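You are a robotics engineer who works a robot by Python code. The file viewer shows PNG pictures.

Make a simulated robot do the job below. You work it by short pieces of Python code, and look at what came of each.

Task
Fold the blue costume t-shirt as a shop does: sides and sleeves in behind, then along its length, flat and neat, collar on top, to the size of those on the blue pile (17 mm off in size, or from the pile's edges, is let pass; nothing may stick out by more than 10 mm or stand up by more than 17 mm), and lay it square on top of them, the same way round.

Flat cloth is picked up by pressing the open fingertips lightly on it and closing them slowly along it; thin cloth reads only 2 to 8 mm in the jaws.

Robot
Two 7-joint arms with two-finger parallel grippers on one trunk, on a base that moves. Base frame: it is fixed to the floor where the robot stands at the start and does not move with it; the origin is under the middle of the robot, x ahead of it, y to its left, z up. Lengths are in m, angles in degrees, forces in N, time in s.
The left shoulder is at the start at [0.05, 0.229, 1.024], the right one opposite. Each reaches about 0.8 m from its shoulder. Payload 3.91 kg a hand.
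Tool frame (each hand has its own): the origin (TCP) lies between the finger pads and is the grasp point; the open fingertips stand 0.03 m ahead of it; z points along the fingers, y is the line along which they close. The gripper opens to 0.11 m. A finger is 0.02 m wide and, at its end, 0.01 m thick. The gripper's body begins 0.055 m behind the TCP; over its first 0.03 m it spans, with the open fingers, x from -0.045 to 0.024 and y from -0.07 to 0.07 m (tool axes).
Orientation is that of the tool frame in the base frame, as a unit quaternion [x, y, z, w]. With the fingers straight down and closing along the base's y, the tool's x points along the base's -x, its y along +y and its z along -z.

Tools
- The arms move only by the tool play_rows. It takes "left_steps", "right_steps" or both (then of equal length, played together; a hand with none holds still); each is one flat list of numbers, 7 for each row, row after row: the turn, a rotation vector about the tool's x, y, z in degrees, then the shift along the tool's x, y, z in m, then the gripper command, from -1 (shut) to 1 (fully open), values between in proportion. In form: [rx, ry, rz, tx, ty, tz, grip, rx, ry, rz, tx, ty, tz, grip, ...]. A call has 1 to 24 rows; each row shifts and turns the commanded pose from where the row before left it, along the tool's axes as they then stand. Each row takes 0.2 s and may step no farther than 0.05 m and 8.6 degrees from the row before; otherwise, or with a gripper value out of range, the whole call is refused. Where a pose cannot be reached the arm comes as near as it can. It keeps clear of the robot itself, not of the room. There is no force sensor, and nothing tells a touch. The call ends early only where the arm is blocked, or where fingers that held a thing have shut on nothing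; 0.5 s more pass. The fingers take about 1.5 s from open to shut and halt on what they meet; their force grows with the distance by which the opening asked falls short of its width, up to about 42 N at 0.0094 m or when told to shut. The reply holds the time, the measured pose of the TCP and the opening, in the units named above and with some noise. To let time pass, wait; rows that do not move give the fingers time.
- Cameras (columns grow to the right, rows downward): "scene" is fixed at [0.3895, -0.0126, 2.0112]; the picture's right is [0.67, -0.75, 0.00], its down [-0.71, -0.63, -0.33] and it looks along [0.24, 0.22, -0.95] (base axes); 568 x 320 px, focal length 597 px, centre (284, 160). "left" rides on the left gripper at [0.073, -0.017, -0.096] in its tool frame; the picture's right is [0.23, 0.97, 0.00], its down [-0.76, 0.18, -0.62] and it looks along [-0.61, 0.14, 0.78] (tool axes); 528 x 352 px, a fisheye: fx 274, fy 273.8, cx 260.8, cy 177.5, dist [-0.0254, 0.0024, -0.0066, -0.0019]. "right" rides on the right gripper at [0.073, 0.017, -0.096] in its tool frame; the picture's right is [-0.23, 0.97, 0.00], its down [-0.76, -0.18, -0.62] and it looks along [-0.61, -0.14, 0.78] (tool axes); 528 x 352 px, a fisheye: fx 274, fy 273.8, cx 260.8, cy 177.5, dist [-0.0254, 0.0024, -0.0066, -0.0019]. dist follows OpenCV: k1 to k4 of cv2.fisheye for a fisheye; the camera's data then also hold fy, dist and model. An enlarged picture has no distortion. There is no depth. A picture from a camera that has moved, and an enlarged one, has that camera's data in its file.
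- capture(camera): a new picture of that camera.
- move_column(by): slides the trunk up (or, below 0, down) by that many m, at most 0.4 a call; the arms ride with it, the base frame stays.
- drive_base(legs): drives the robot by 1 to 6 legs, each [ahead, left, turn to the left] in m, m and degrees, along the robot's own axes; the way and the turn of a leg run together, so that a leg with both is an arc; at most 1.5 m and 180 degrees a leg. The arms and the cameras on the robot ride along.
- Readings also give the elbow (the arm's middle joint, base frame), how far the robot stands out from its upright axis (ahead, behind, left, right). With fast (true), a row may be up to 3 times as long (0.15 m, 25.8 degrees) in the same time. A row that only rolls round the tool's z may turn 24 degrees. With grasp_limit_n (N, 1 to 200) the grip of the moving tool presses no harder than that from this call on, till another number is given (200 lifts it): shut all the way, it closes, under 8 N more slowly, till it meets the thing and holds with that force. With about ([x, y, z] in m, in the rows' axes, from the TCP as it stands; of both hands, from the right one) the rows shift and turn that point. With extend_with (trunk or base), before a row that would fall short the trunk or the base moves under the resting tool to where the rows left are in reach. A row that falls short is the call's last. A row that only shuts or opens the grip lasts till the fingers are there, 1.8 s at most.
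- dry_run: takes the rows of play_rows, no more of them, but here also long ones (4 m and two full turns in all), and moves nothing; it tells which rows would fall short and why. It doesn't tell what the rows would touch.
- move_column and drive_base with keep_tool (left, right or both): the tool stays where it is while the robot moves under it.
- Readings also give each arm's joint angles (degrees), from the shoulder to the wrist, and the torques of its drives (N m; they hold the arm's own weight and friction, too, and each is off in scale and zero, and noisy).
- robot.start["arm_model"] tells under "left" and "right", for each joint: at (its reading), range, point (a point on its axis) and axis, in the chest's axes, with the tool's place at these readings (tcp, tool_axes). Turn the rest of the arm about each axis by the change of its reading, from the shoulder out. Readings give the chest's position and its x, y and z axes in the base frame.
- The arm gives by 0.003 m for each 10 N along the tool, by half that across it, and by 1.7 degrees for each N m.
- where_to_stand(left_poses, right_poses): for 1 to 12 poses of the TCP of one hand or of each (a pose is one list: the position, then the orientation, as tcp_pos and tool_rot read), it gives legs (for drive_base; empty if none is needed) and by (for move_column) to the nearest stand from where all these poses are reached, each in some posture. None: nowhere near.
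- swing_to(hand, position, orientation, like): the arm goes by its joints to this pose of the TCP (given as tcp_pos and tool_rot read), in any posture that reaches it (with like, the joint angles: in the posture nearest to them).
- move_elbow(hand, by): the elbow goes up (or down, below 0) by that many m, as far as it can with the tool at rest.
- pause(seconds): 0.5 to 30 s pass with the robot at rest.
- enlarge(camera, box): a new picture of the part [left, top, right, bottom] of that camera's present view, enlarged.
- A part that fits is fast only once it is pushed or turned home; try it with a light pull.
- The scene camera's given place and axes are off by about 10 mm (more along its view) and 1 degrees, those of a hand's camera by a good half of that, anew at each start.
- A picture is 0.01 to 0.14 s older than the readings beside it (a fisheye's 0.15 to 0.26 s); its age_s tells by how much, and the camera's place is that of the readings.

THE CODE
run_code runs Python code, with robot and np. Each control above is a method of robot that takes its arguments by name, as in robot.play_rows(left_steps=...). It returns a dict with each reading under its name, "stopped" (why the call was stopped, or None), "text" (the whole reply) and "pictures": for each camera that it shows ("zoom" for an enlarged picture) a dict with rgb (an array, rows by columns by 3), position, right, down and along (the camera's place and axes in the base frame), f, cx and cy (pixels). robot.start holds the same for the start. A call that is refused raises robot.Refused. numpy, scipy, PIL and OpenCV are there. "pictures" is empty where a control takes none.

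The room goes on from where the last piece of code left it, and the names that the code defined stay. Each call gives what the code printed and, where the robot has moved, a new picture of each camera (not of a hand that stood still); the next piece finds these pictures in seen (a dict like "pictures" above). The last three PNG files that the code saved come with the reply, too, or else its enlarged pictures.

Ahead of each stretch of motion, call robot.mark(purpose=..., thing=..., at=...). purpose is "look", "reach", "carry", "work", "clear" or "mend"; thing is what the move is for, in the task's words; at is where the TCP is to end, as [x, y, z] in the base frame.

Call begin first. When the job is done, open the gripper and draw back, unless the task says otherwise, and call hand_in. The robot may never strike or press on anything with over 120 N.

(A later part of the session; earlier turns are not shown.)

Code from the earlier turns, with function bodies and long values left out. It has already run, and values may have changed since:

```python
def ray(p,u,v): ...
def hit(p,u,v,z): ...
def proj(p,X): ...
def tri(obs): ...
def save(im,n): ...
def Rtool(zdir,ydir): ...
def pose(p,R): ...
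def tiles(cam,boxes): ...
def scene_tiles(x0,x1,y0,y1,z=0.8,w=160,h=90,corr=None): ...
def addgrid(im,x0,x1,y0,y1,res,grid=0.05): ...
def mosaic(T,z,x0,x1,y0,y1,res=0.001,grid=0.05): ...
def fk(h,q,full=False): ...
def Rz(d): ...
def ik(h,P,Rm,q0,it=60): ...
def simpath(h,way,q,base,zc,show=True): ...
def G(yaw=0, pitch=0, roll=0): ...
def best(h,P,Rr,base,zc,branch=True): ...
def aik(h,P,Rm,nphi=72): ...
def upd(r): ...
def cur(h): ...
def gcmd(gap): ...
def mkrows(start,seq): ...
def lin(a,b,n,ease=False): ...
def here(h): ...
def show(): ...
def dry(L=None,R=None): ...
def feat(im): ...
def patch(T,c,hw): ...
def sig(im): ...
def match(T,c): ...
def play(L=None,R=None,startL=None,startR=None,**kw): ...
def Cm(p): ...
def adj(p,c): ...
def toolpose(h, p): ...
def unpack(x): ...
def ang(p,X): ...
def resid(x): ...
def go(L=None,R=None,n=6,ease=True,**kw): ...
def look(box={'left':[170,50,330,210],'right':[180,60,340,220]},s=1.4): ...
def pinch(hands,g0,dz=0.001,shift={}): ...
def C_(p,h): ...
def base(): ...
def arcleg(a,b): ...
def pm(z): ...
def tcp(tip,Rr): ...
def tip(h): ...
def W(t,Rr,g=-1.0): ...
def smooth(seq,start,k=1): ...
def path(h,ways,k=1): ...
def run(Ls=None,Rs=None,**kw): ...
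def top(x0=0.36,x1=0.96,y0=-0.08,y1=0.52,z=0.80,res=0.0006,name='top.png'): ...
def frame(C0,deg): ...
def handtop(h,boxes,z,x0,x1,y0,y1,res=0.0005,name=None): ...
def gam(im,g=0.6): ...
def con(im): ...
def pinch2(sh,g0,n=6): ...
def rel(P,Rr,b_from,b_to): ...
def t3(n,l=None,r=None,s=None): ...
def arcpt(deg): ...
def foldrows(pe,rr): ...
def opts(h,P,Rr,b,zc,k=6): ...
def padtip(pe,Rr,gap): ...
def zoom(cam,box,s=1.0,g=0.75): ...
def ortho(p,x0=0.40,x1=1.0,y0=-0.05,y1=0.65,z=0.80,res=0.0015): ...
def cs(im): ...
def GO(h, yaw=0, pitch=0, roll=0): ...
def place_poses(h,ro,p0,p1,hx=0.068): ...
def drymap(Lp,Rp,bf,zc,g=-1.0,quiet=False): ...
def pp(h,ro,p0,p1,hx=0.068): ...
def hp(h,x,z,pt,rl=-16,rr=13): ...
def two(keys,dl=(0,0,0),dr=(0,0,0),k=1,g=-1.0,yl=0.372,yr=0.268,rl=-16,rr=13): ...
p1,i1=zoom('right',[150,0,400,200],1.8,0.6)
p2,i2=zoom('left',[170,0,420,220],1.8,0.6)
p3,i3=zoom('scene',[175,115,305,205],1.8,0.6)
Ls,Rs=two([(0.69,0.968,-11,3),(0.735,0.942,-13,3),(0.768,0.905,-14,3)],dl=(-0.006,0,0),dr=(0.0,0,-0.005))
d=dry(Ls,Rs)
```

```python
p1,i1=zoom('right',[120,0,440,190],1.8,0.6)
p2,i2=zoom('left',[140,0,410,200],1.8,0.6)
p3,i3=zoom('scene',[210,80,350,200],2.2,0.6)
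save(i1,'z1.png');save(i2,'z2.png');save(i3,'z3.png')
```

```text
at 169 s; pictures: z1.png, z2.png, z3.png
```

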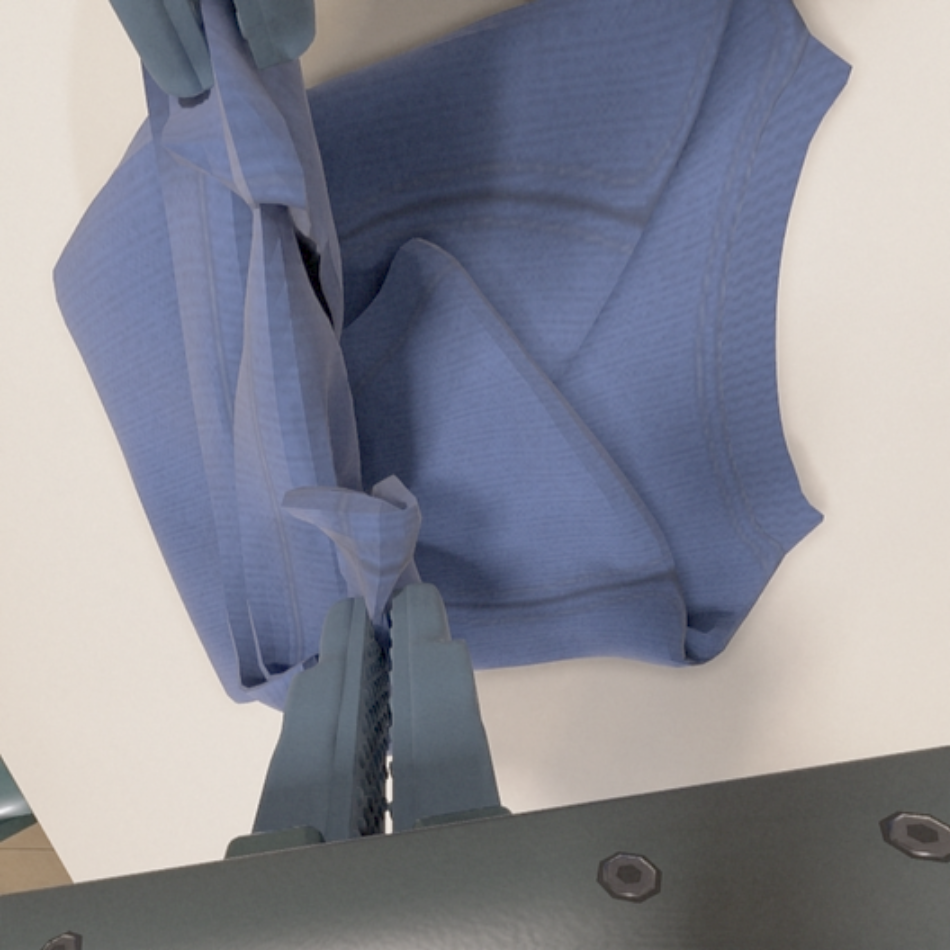

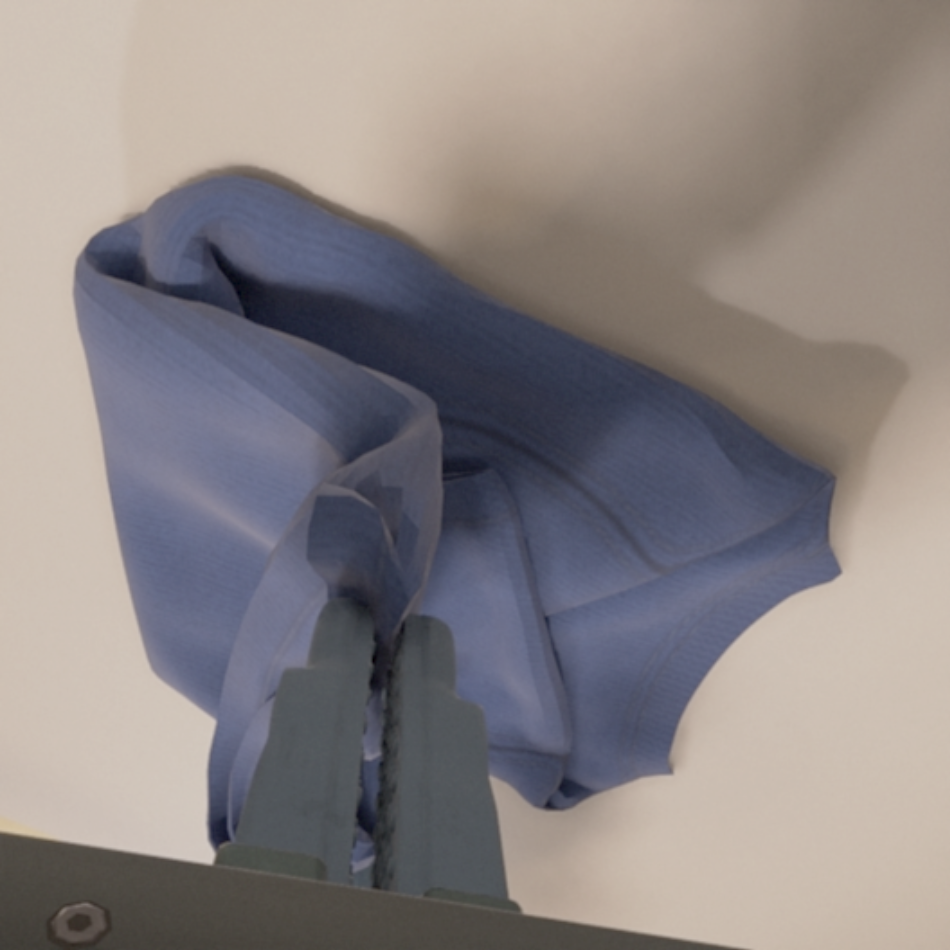

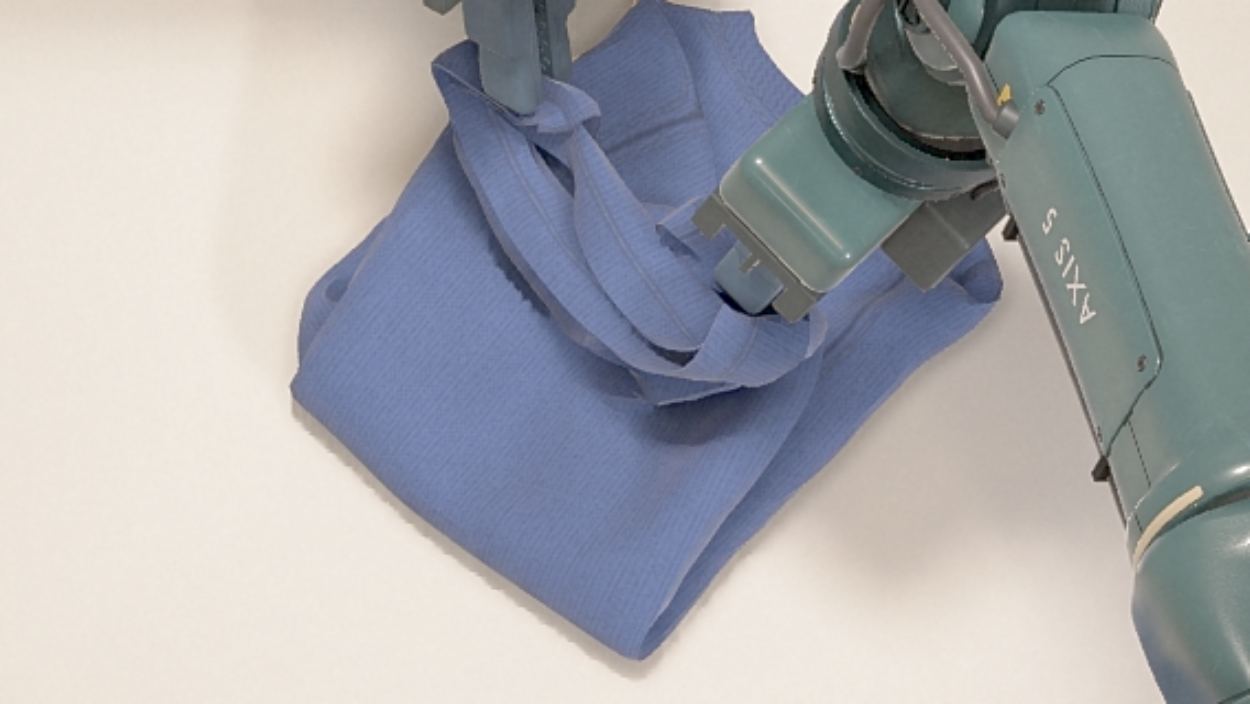

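```python
Ls=path('left',[(W([0.789,0.371,0.872],G(0,-15,-16)),3),(W([0.803,0.370,0.842],G(0,-16,-16)),3),(W([0.807,0.370,0.824],G(0,-16,-16)),2)],1)
Rs=path('right',[(W([0.792,0.265,0.869],G(0,-15,13)),3),(W([0.805,0.263,0.841],G(0,-16,13)),3),(W([0.809,0.262,0.825],G(0,-16,13)),2)],1)
d=dry(Ls,Rs)
if 'every row' in d['text']:
    robot.mark(purpose='work',thing='blue costume t-shirt (fold along its length)',at=[0.815,0.378,0.852])
    r=run(Ls,Rs);show()
    T=top(0.55,1.0,0.10,0.55,0.805,0.00045)
    p1,i1=zoom('right',[60,0,440,230],1.8,0.6);p2,i2=zoom('left',[60,0,410,230],1.8,0.6)
    save(i1,'z1.png');save(i2,'z2.png')
```

```text
every row is in reach
left at [0.8143 0.3779 0.8518] err mm [-0.6 -0.4  0.1] deg [-0.1 -0.1 -0.2] gap 0.0042 tq [19.4, 0.98, 5.19, -0.12, 0.29, -0.09, 0.04]
right at [0.8157 0.2558 0.854 ] err mm [-1.4  0.5  0.9] deg [ 0.2 -0.2  0.3] gap 0.0042 tq [10.47, -0.45, 1.96, -0.25, 0.44, -0.06, -0.18]
left [0.8143, 0.3779, 0.8518] [0.681, 0.706, -0.195, 0.001] gap 0.0042 q [77.2, 18.8, -108.1, 53.3, 117.3, -69.6, -60.3] tq [19.4, 0.98, 5.19, -0.12, 0.29, -0.09, 0.04] elb [0.6348, 0.5779, 1.1529]
right [0.8157, 0.2558, 0.854] [0.705, 0.687, -0.017, -0.177] gap 0.0042 q [74.3, -0.6, -103.5, 35.9, -68.1, 75.2, -58.0] tq [10.47, -0.45, 1.96, -0.25, 0.44, -0.06, -0.18] elb [0.629, 0.0602, 1.1368]
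base [0.288, 0.2741, -1.3] chest [0.287, 0.2748, 1.2253] out [0.63, 0.3, 0.38, 0.3] t 171.4
at 172 s; pictures: scene, right, left, top.png, z1.png, z2.png
```

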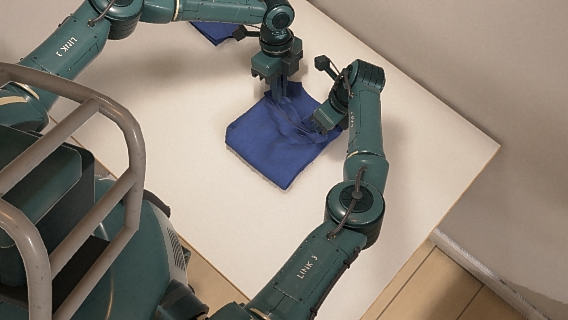

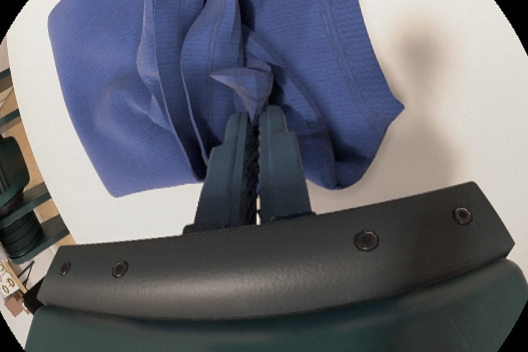

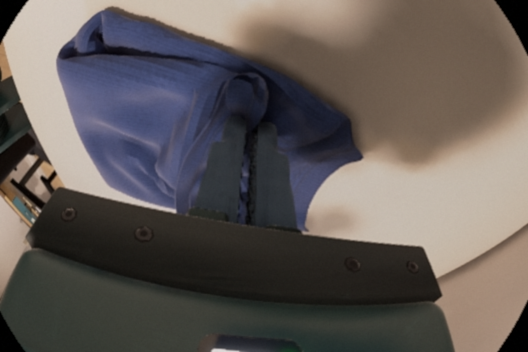

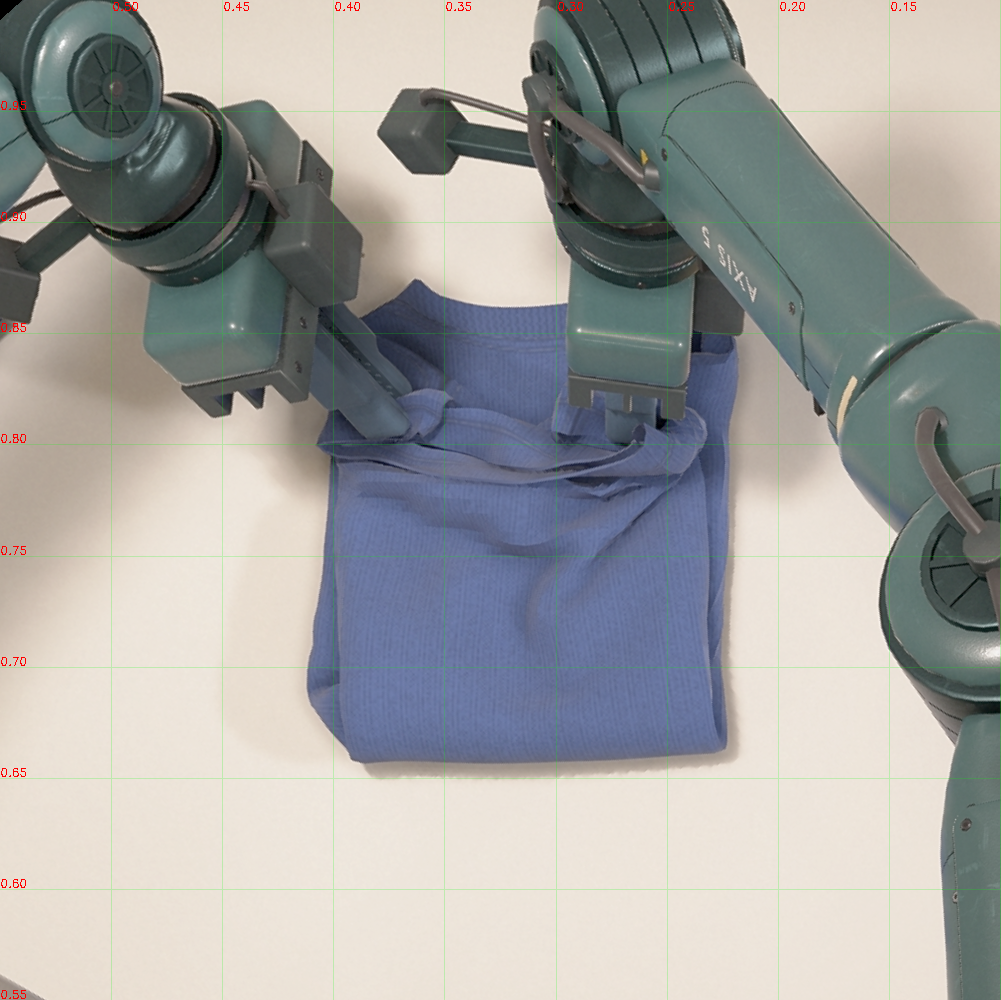

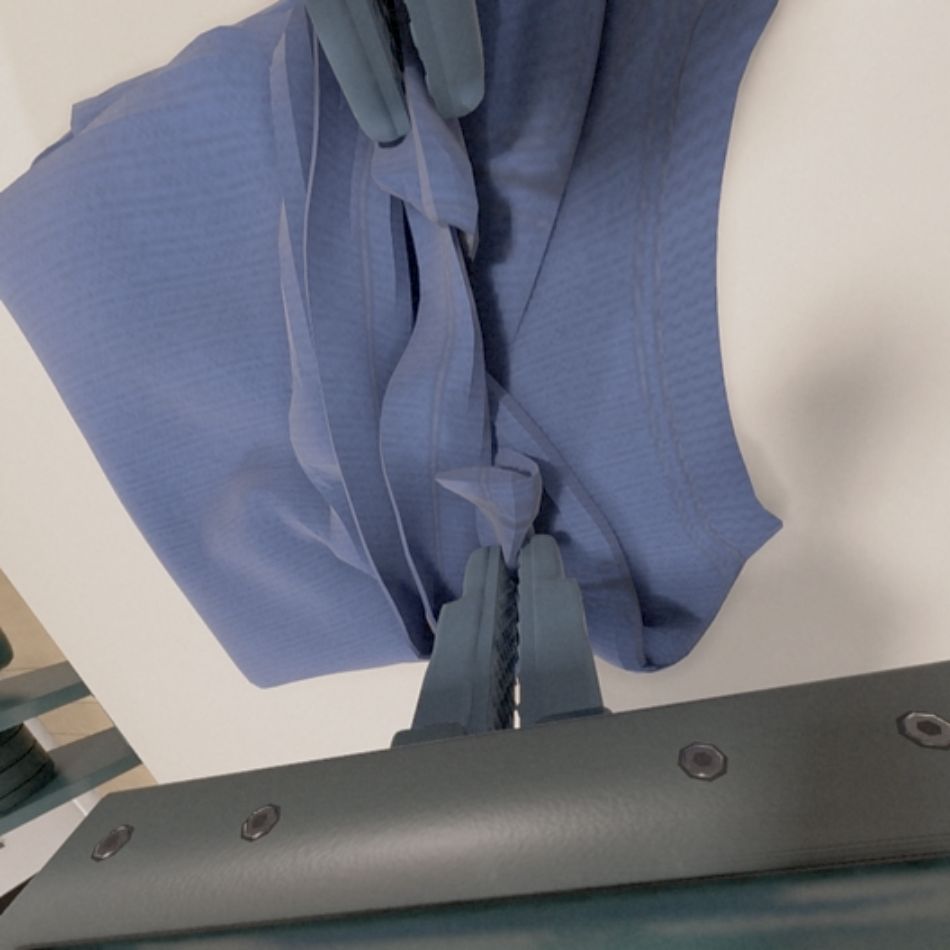

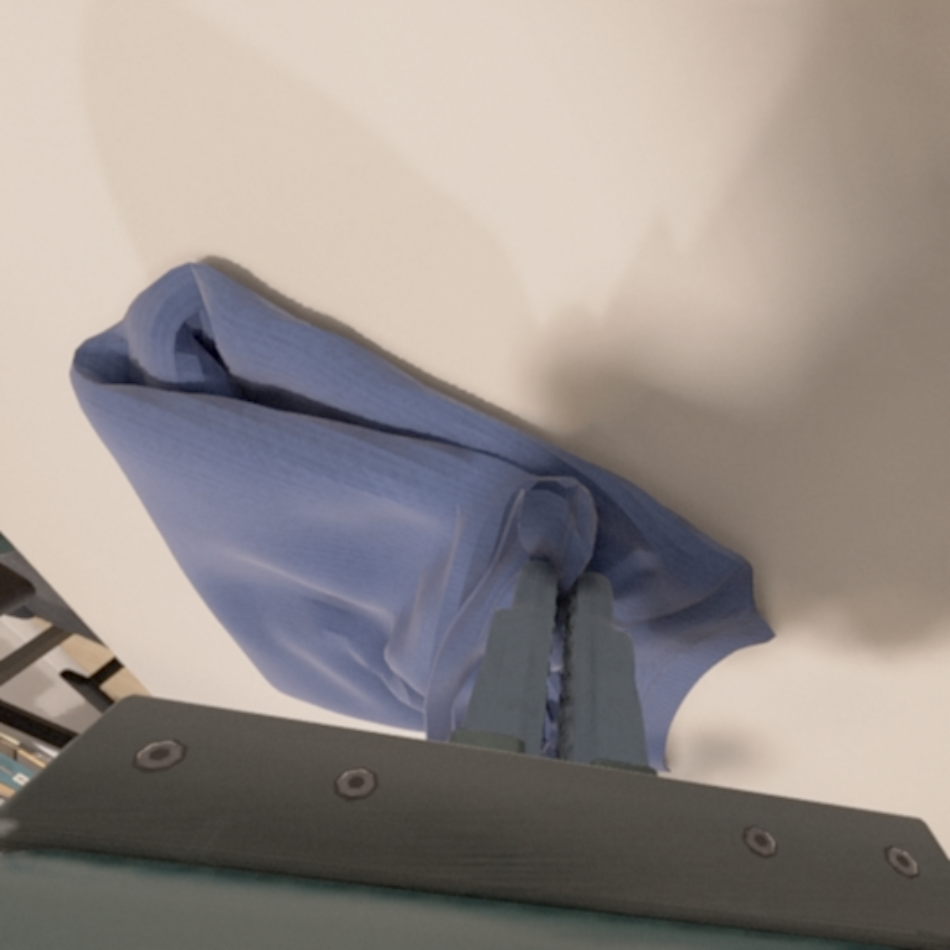

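```python
g28=gcmd(0.028)
Ls=path('left',[(W([0.819,0.370,0.829],G(0,-13,-16),g28),3),(W([0.842,0.371,0.838],G(0,-7,-16),g28),2),(W([0.868,0.376,0.85],G(0,0,-16),g28),2),(W([0.872,0.385,0.885],G(0,4,-16),g28),2)],1)
Rs=path('right',[(W([0.821,0.262,0.830],G(0,-13,13),g28),3),(W([0.844,0.261,0.839],G(0,-7,13),g28),2),(W([0.87,0.256,0.851],G(0,0,13),g28),2),(W([0.874,0.247,0.886],G(0,4,13),g28),2)],1)
d=dry(Ls,Rs)
if 'every row' in d['text']:
    robot.mark(purpose='clear',thing='blue costume t-shirt (hem)',at=[0.87,0.393,0.914])
    r=run(Ls,Rs);show()
    T=top(0.55,1.0,0.10,0.55,0.805,0.00045)
    p1,i1=zoom('right',[60,0,380,230],1.8,0.6);p2,i2=zoom('left',[50,20,340,240],1.8,0.6)
    save(i1,'z1.png');save(i2,'z2.png')
```

```text
every row is in reach
left at [0.8694 0.3931 0.9147] err mm [-0.6 -0.2  0.9] deg [ 0.1 -0.3 -0.2] gap 0.0277 tq [19.37, 0.49, 6.77, -0.59, 0.22, 0.15, -0.03]
right at [0.8714 0.2411 0.9159] err mm [-0.6  0.8  0.7] deg [-0.  -0.3  0.3] gap 0.0281 tq [9.94, -0.91, 3.27, -0.8, 0.36, -0.1, -0.23]
left [0.8694, 0.3931, 0.9147] [0.705, 0.695, -0.072, 0.124] gap 0.0277 q [86.3, 26.1, -109.6, 66.3, 106.9, -56.0, -55.0] tq [19.37, 0.49, 6.77, -0.59, 0.22, 0.15, -0.03] elb [0.631, 0.615, 1.2008]
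right [0.8714, 0.2411, 0.9159] [0.697, 0.707, 0.106, -0.054] gap 0.0281 q [83.8, 8.3, -105.9, 53.7, -77.7, 60.9, -49.4] tq [9.94, -0.91, 3.27, -0.8, 0.36, -0.1, -0.23] elb [0.638, 0.012, 1.1871]
base [0.288, 0.2741, -1.3] chest [0.2871, 0.2748, 1.2263] out [0.64, 0.3, 0.42, 0.32] t 174.5
at 174 s; pictures: scene, right, left, top.png, z1.png, z2.png
```

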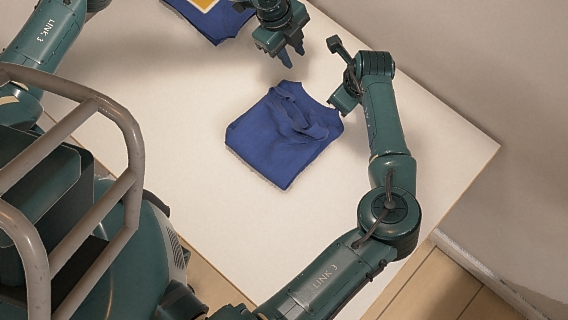

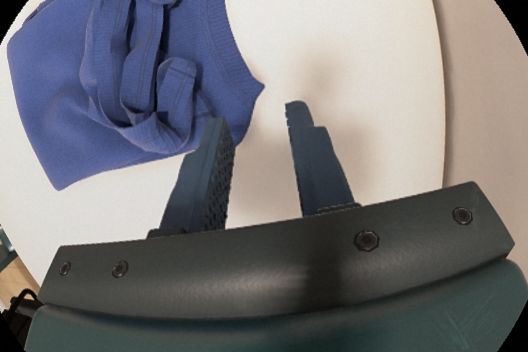

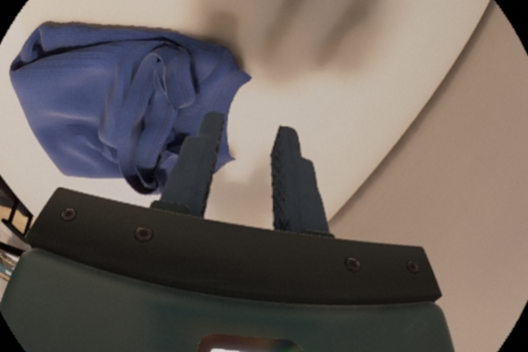

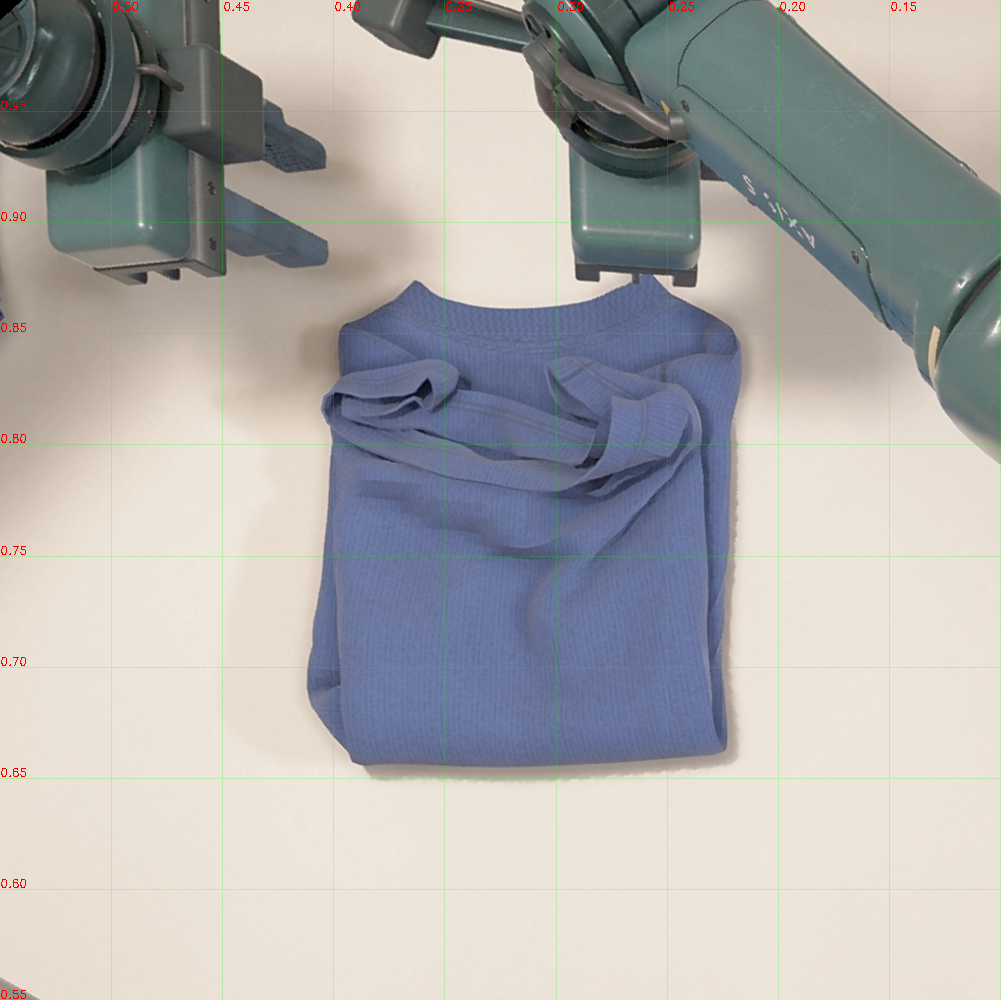

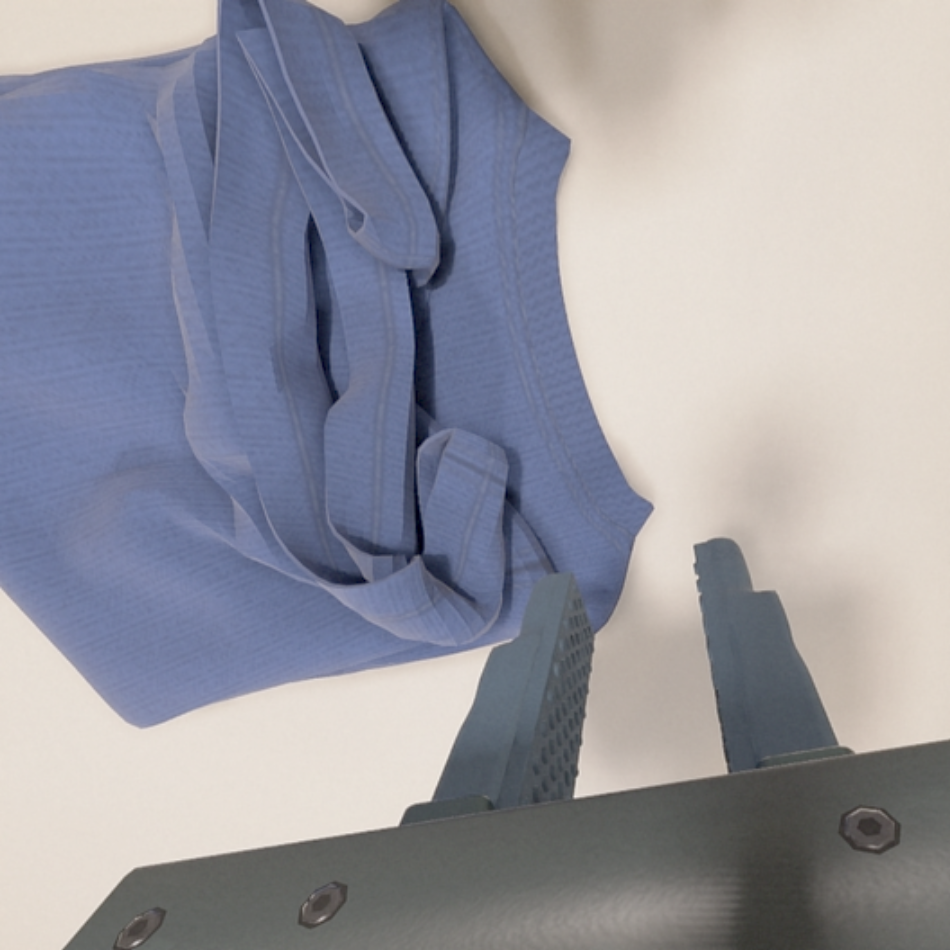

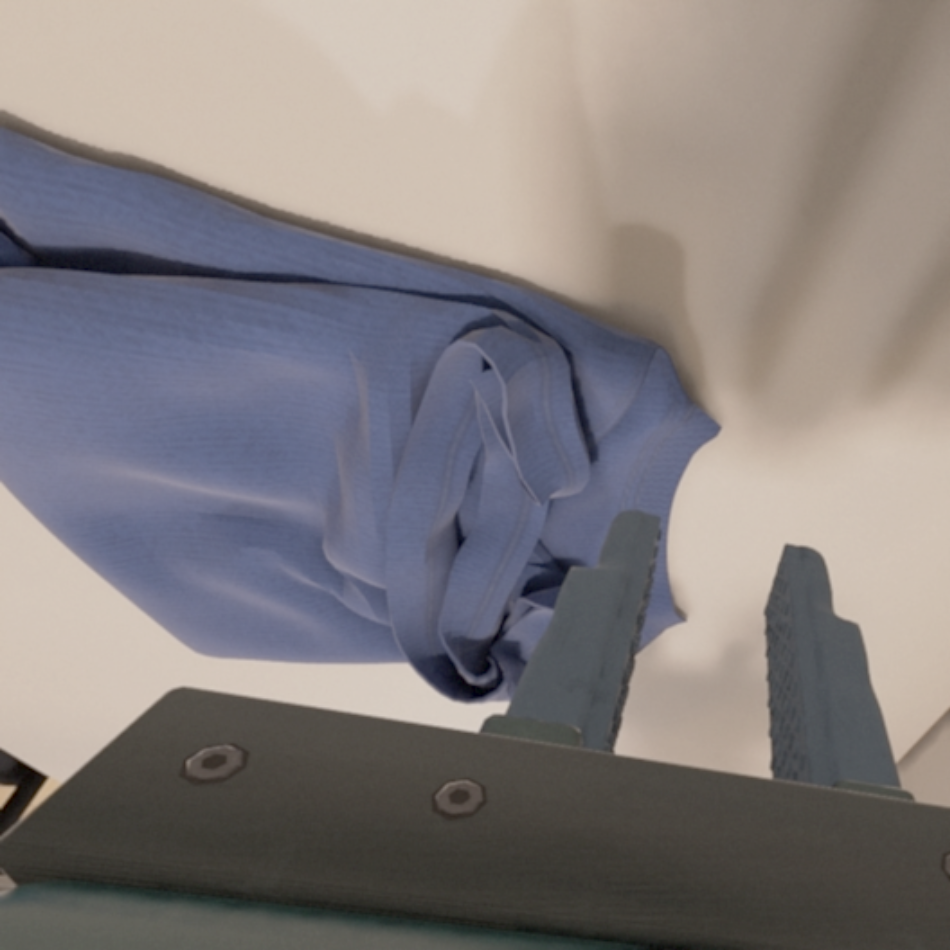

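```python
p1,i1=zoom('right',[75,0,225,165],1.8,0.6);p2,i2=zoom('left',[90,30,220,200],1.8,0.6);p3,i3=zoom('scene',[255,75,345,150],2.0,0.6)
save(i1,'z1.png');save(i2,'z2.png');save(i3,'z3.png')
for p in (p1,p2,p3): print(p['position'])
```

```text
[0.8791 0.2902 1.0258]
[0.8473 0.4895 0.9848]
[ 0.3895 -0.0126  2.0112]
at 174 s; pictures: z1.png, z2.png, z3.png
```

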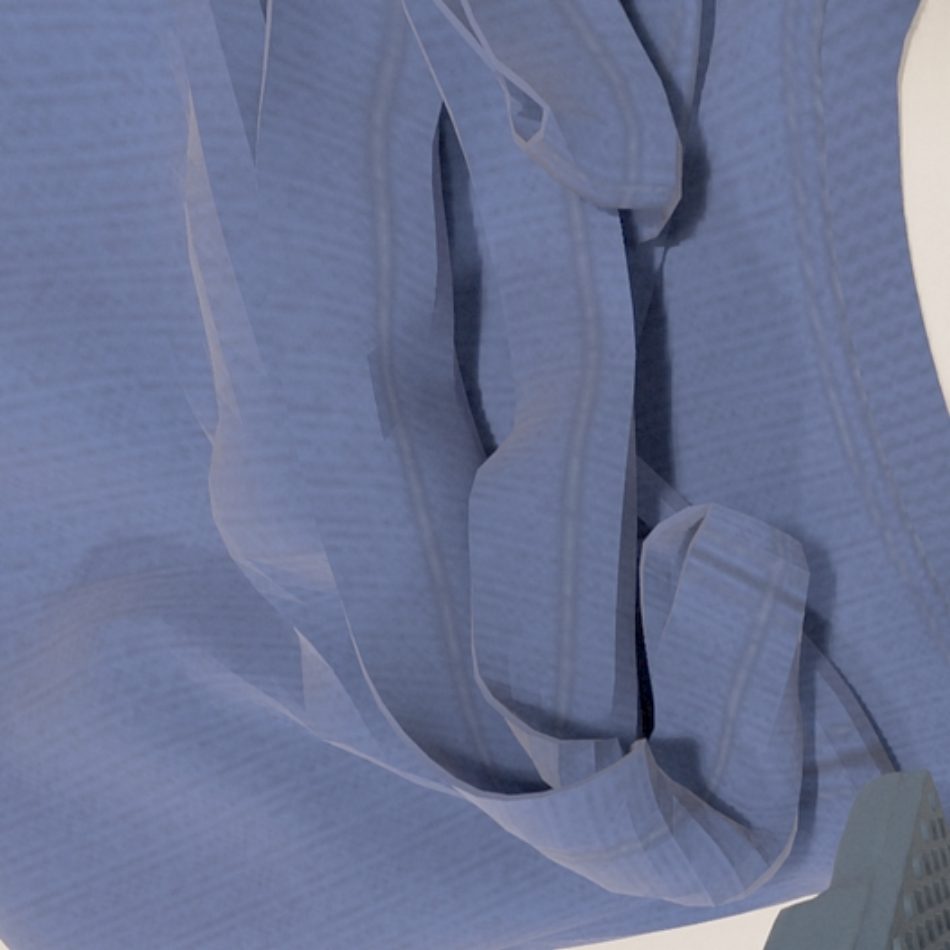

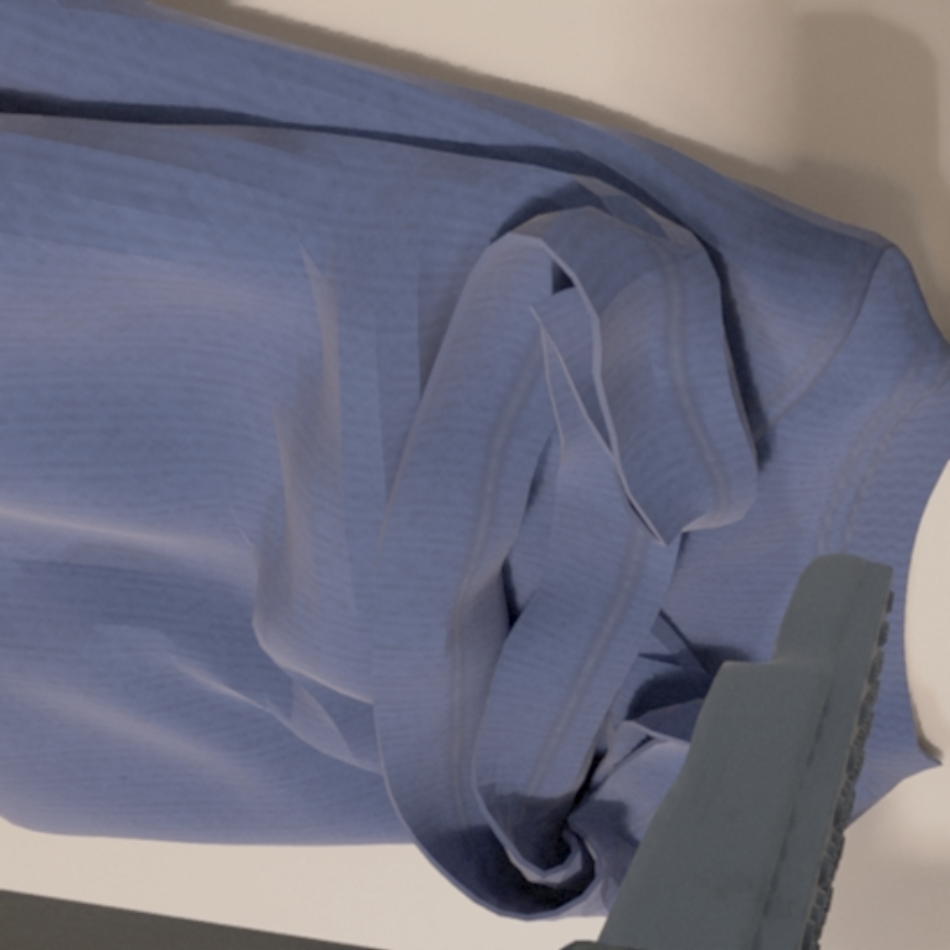

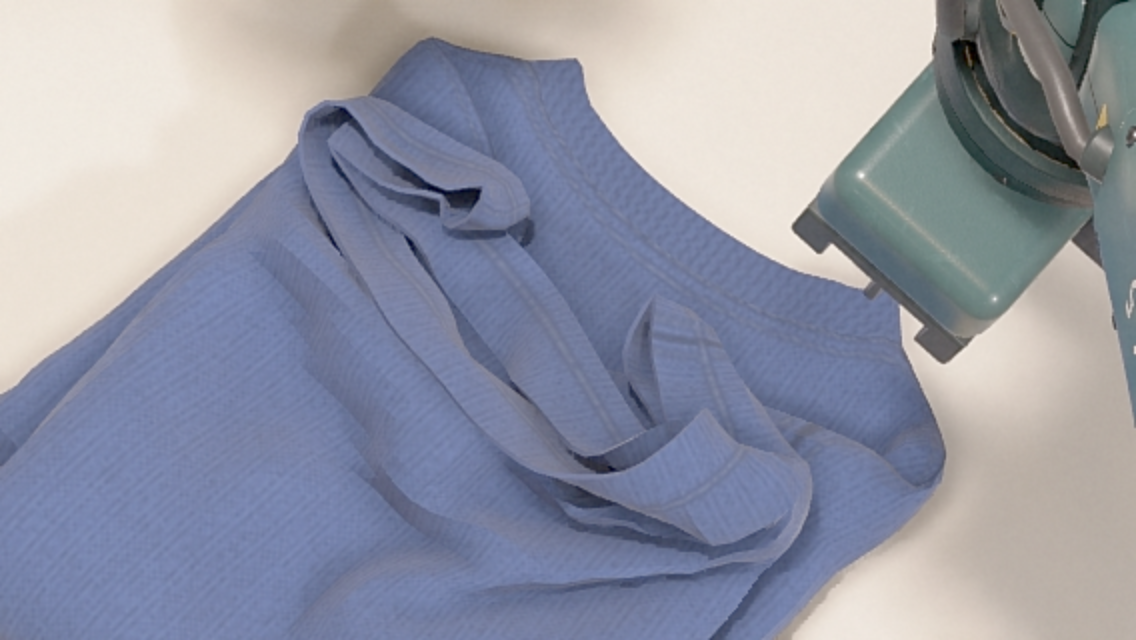

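```python
PR,PL,PS=C_(p1,'right'),C_(p2,'left'),C_(p3,'scene')
def tt(n,r=None,l=None,s=None,sc=(1.8,1.8,2.0)):
    o=[(P_,a[0]/k,a[1]/k) for P_,a,k in zip((PR,PL,PS),(r,l,s),sc) if a is not None]
    X,e=tri(o);print(n,X.round(4),e)
tt('near tip',(642,742),None,(705,410))
tt('far flap inner',(520,145),(665,543),(445,228))
tt('near flap inner',(705,507),None,(655,298))
tt('far outer',None,(520,235),(305,125))
tt('wrinkle',None,(262,630),(375,475))
tt('back layer corner',None,(532,308),(330,140))
tt('far shoulder',None,(890,245),(430,38))
tt('collar tip',None,(940,765),(885,292))
tt('back hem kink',(478,470),(515,625),(505,375))
```

```text
near tip [0.8065 0.2639 0.8479] [array([-1.5, -1.6]), array([1.1, 0.3])]
far flap inner [0.8136 0.3475 0.8289] [array([-4. ,  0.8]), array([-16.3, -13.1]), array([12.2, -5.9])]
near flap inner [0.8257 0.296  0.8347] [array([-1. , -1.6]), array([0.8, 0.4])]
far outer [0.8033 0.3955 0.8308] [array([4.8, 4. ]), array([-2.5,  0.5])]
wrinkle [0.7453 0.3153 0.8362] [array([-7.2, -4. ]), array([ 4.3, -1.2])]
back layer corner [0.8038 0.3869 0.8334] [array([2.9, 2.3]), array([-1.6,  0.4])]
far shoulder [0.8514 0.3944 0.8102] [array([-0.1, -0.1]), array([ 0. , -0.1])]
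collar tip [0.8771 0.2613 0.8051] [array([-0.9, -0.5]), array([ 0.7, -0.7])]
back hem kink [0.7878 0.3117 0.8251] [array([-2.4, -7. ]), array([0.5, 1.6]), array([1.6, 2.7])]
at 174 s; pictures: none, as the robot has not moved
```

```python
g48=gcmd(0.048);CL=G(0,-5,-18);CR=G(0,-5,6)
Ls=path('left',[(W([0.815,0.388,0.875],CL,g48),3),(W([0.803,0.388,0.848],CL,g48),2),(W([0.803,0.388,0.821],CL,g48),2)],1)
Rs=path('right',[(W([0.817,0.254,0.885],CR,g48),3),(W([0.806,0.255,0.860],CR,g48),2),(W([0.806,0.255,0.833],CR,g48),2)],1)
d=dry(Ls,Rs)
if 'every row' in d['text']:
    robot.mark(purpose='mend',thing='blue costume t-shirt (curled hem)',at=[0.806,0.397,0.85])
    r=run(Ls,Rs)
    look({'left':[160,40,340,220],'right':[170,40,350,220]},1.4)
    p3,i3=zoom('scene',[255,75,345,150],1.8,0.6);save(i3,'z3.png')
```

```text
every row is in reach
left at [0.8049 0.3969 0.8494] err mm [-0.6 -0.4 -0. ] deg [ 0.2 -0.2 -0.1] gap 0.0479 tq [18.33, 1.19, 6.52, 0.03, 0.29, 0.06, 0.04]
right at [0.8084 0.2515 0.8634] err mm [-0.2 -0.4  0.7] deg [ 0.2 -0.1  0.2] gap 0.0479 tq [10.19, -0.37, 2.7, -0.03, 0.2, -0.11, -0.15]
at 176 s; pictures: scene, right, left, look.png, z3.png
```

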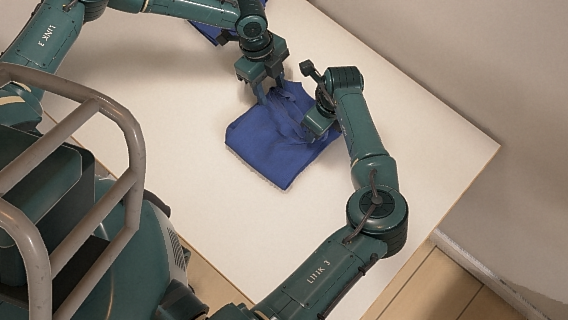

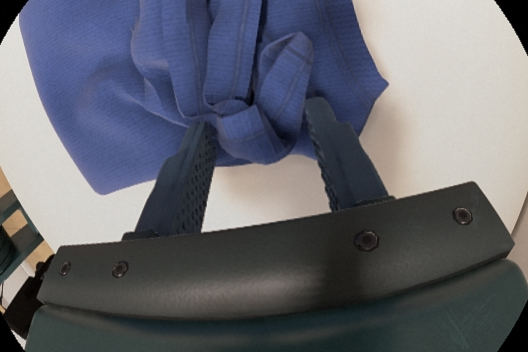

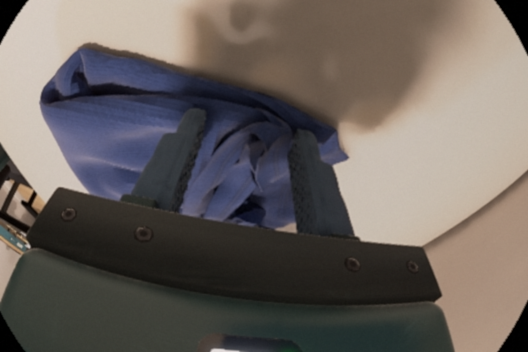

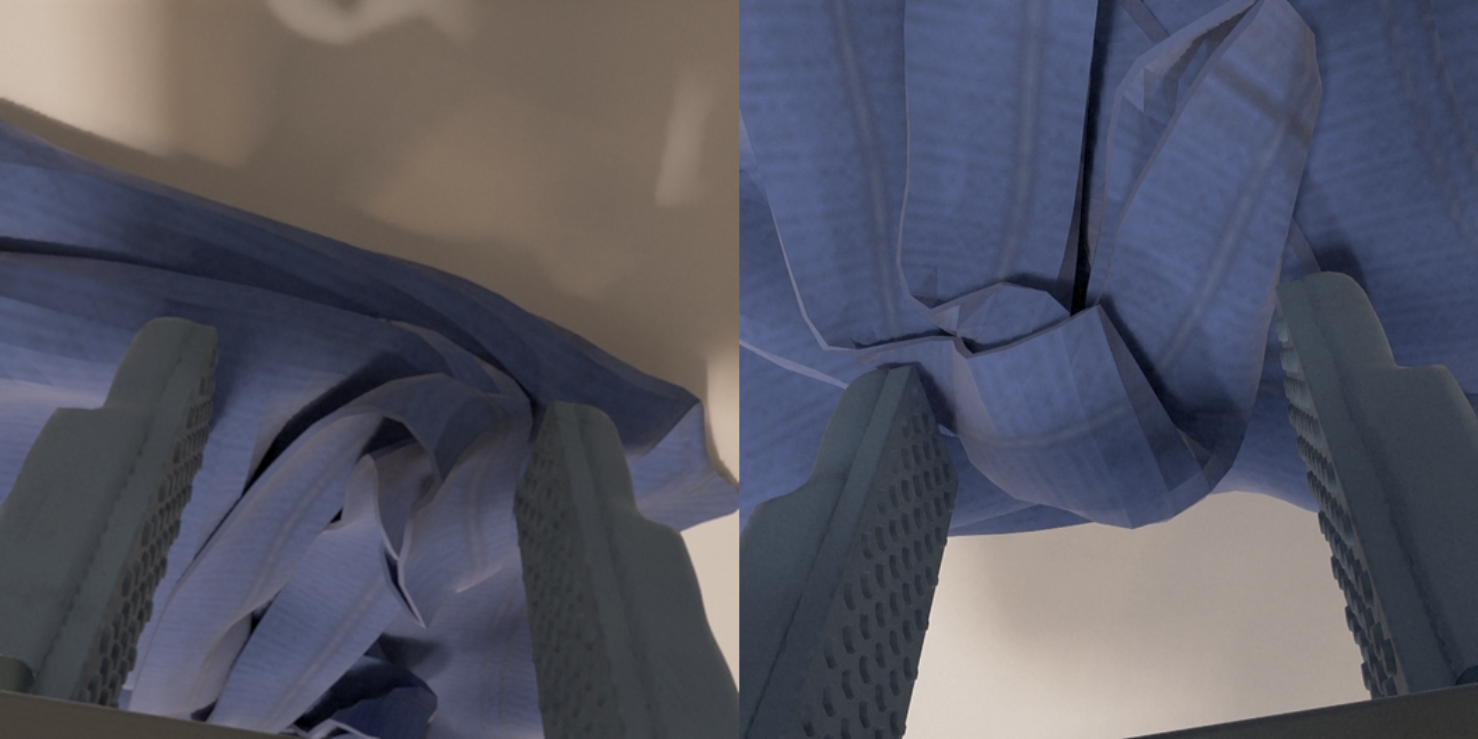

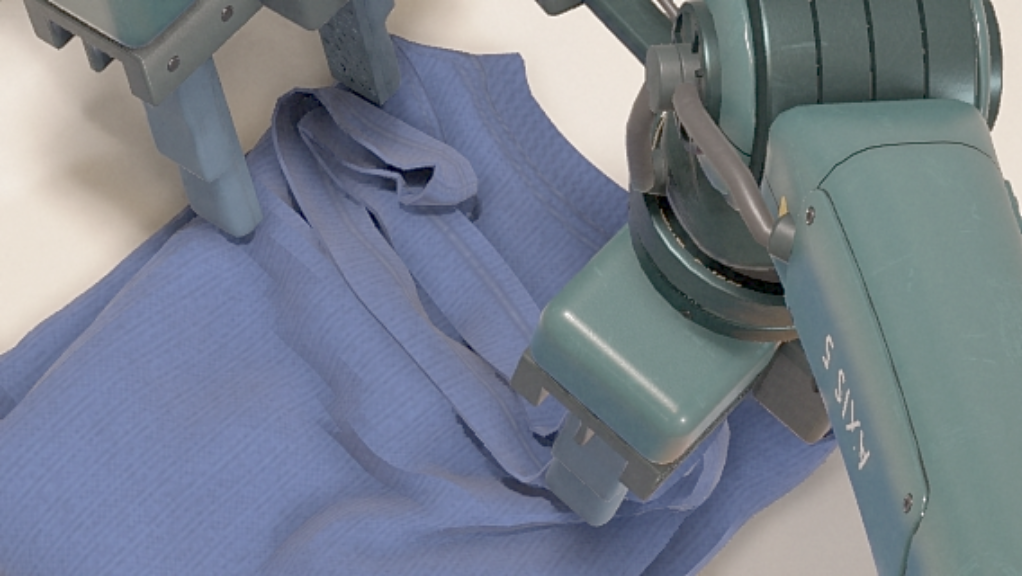

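```python
robot.mark(purpose='mend',thing='blue costume t-shirt (curled hem)',at=[0.815,0.394,0.85])
r=pinch2({'left':[0.010,-0.003,0.001],'right':[0.008,0,0.001]},0.048,5)
look({'left':[160,40,340,220],'right':[170,40,350,220]},1.4)
p3,i3=zoom('scene',[255,75,345,150],1.8,0.6);save(i3,'z3.png')
```

```text
left at [0.8149 0.3943 0.8501] err mm [-0.6  0.  -0.3] deg [ 0.1 -0.1 -0.2] gap 0.0046 tq [17.79, 0.49, 6.4, -0.17, 0.22, 0.15, 0.02]
right at [0.8167 0.2518 0.8643] err mm [ 0.1 -0.1  0.6] deg [ 0.2 -0.1  0.2] gap 0.0042 tq [9.78, -0.88, 2.58, -0.42, 0.27, -0.12, -0.19]
at 178 s; pictures: scene, right, left, look.png, z3.png
```

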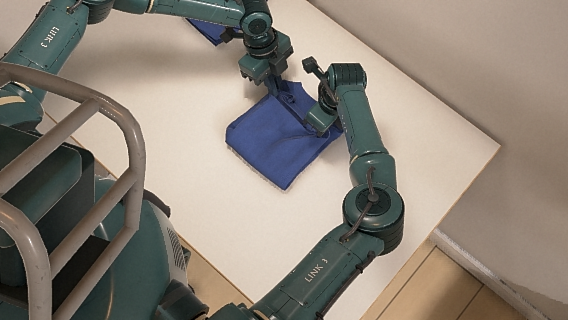

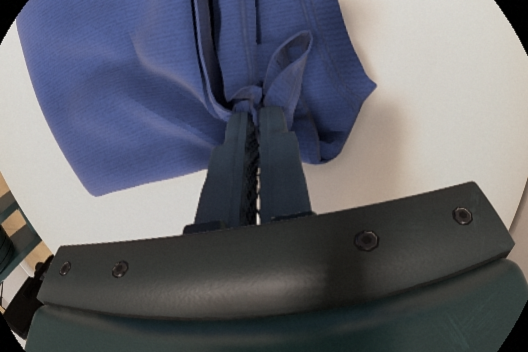

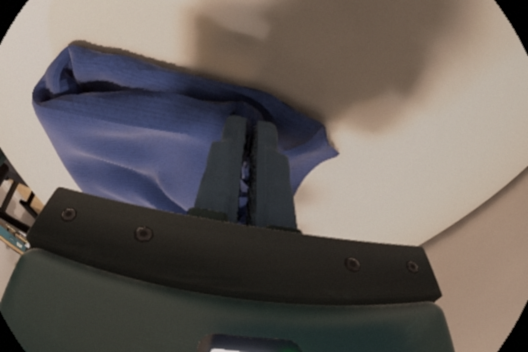

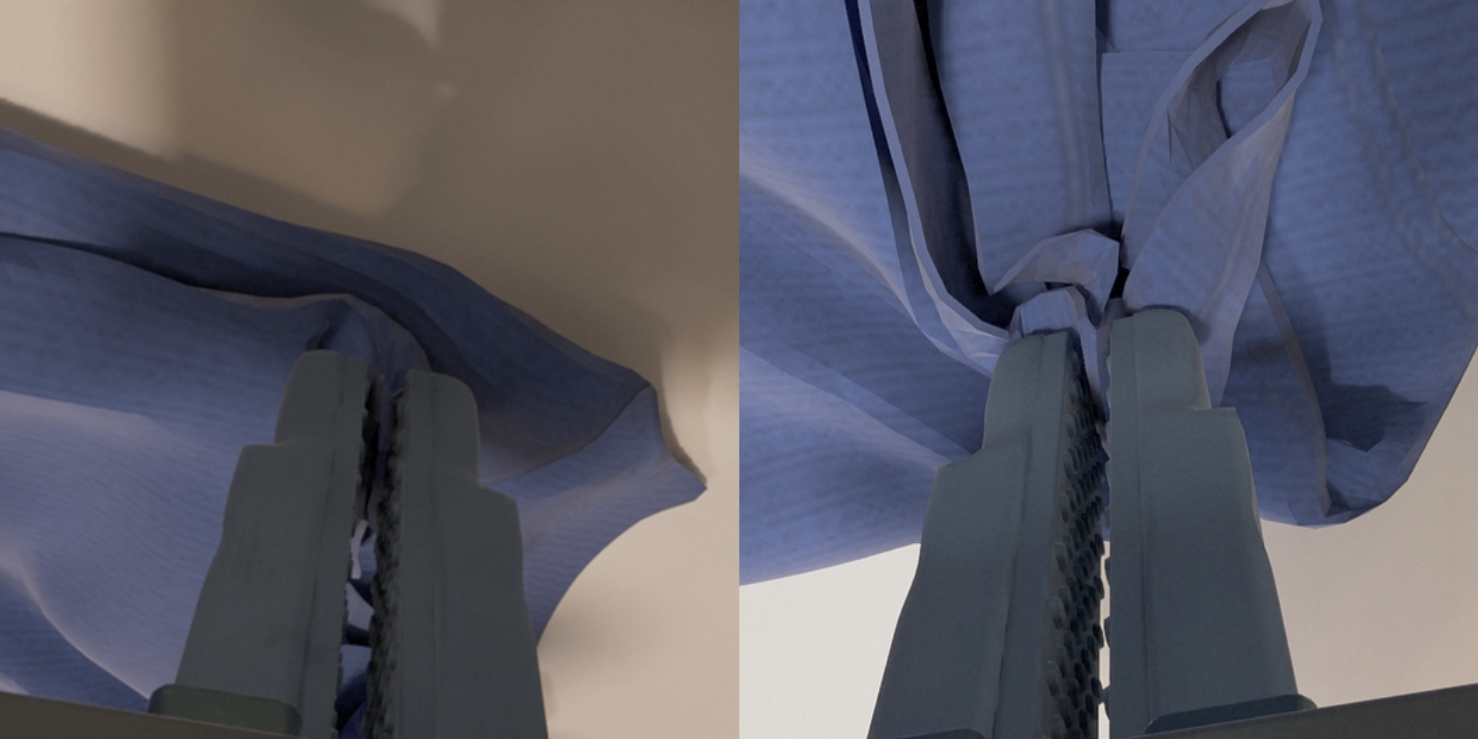

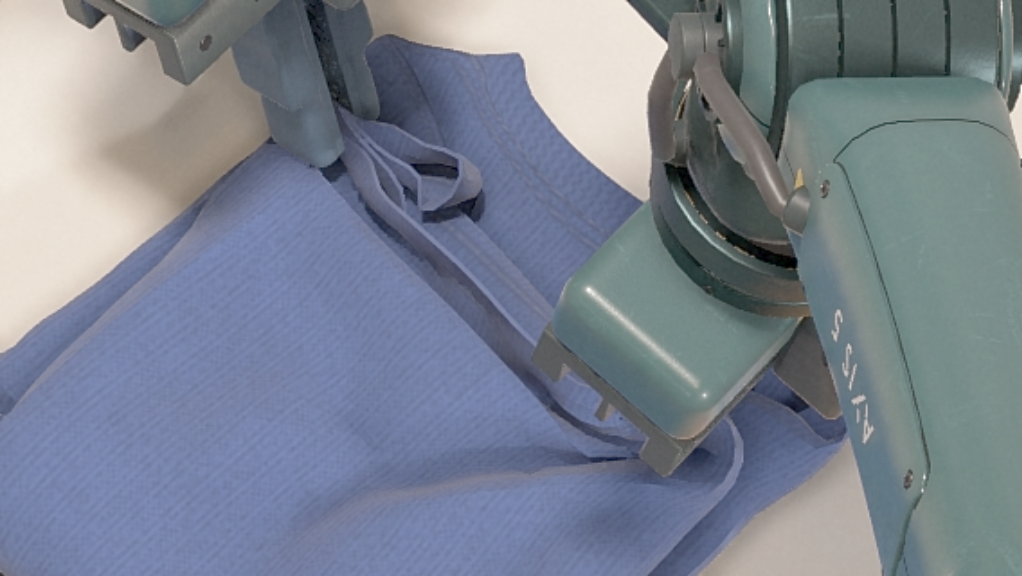

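```python
Ls=path('left',[(W([0.822,0.387,0.842],G(0,-10,-16)),2),(W([0.832,0.388,0.847],G(0,-14,-14)),2)],1)
Rs=path('right',[(W([0.825,0.243,0.848],G(0,-9,12)),2),(W([0.836,0.233,0.850],G(0,-11,16)),2)],1)
d=dry(Ls,Rs)
if 'every row' in d['text']:
    robot.mark(purpose='mend',thing='blue costume t-shirt (curled hem)',at=[0.84,0.395,0.875])
    r=run(Ls,Rs)
    look({'left':[100,30,340,230],'right':[120,0,360,220]},1.4)
    T=top(0.55,1.0,0.10,0.55,0.805,0.00045)
```

```text
every row is in reach
left at [0.8386 0.3947 0.8753] err mm [-0.4 -0.6  0.1] deg [ 0.   0.  -0.3] gap 0.0046 tq [19.45, 1.53, 4.59, -0.59, 0.1, -0.18, 0.02]
right at [0.8412 0.2241 0.8787] err mm [-0.3 -0.6  0.4] deg [ 0.3 -0.2 -0.1] gap 0.0042 tq [10.46, 0.12, 2.45, -0.66, 0.24, 0.1, -0.28]
at 179 s; pictures: scene, right, left, look.png, top.png
```

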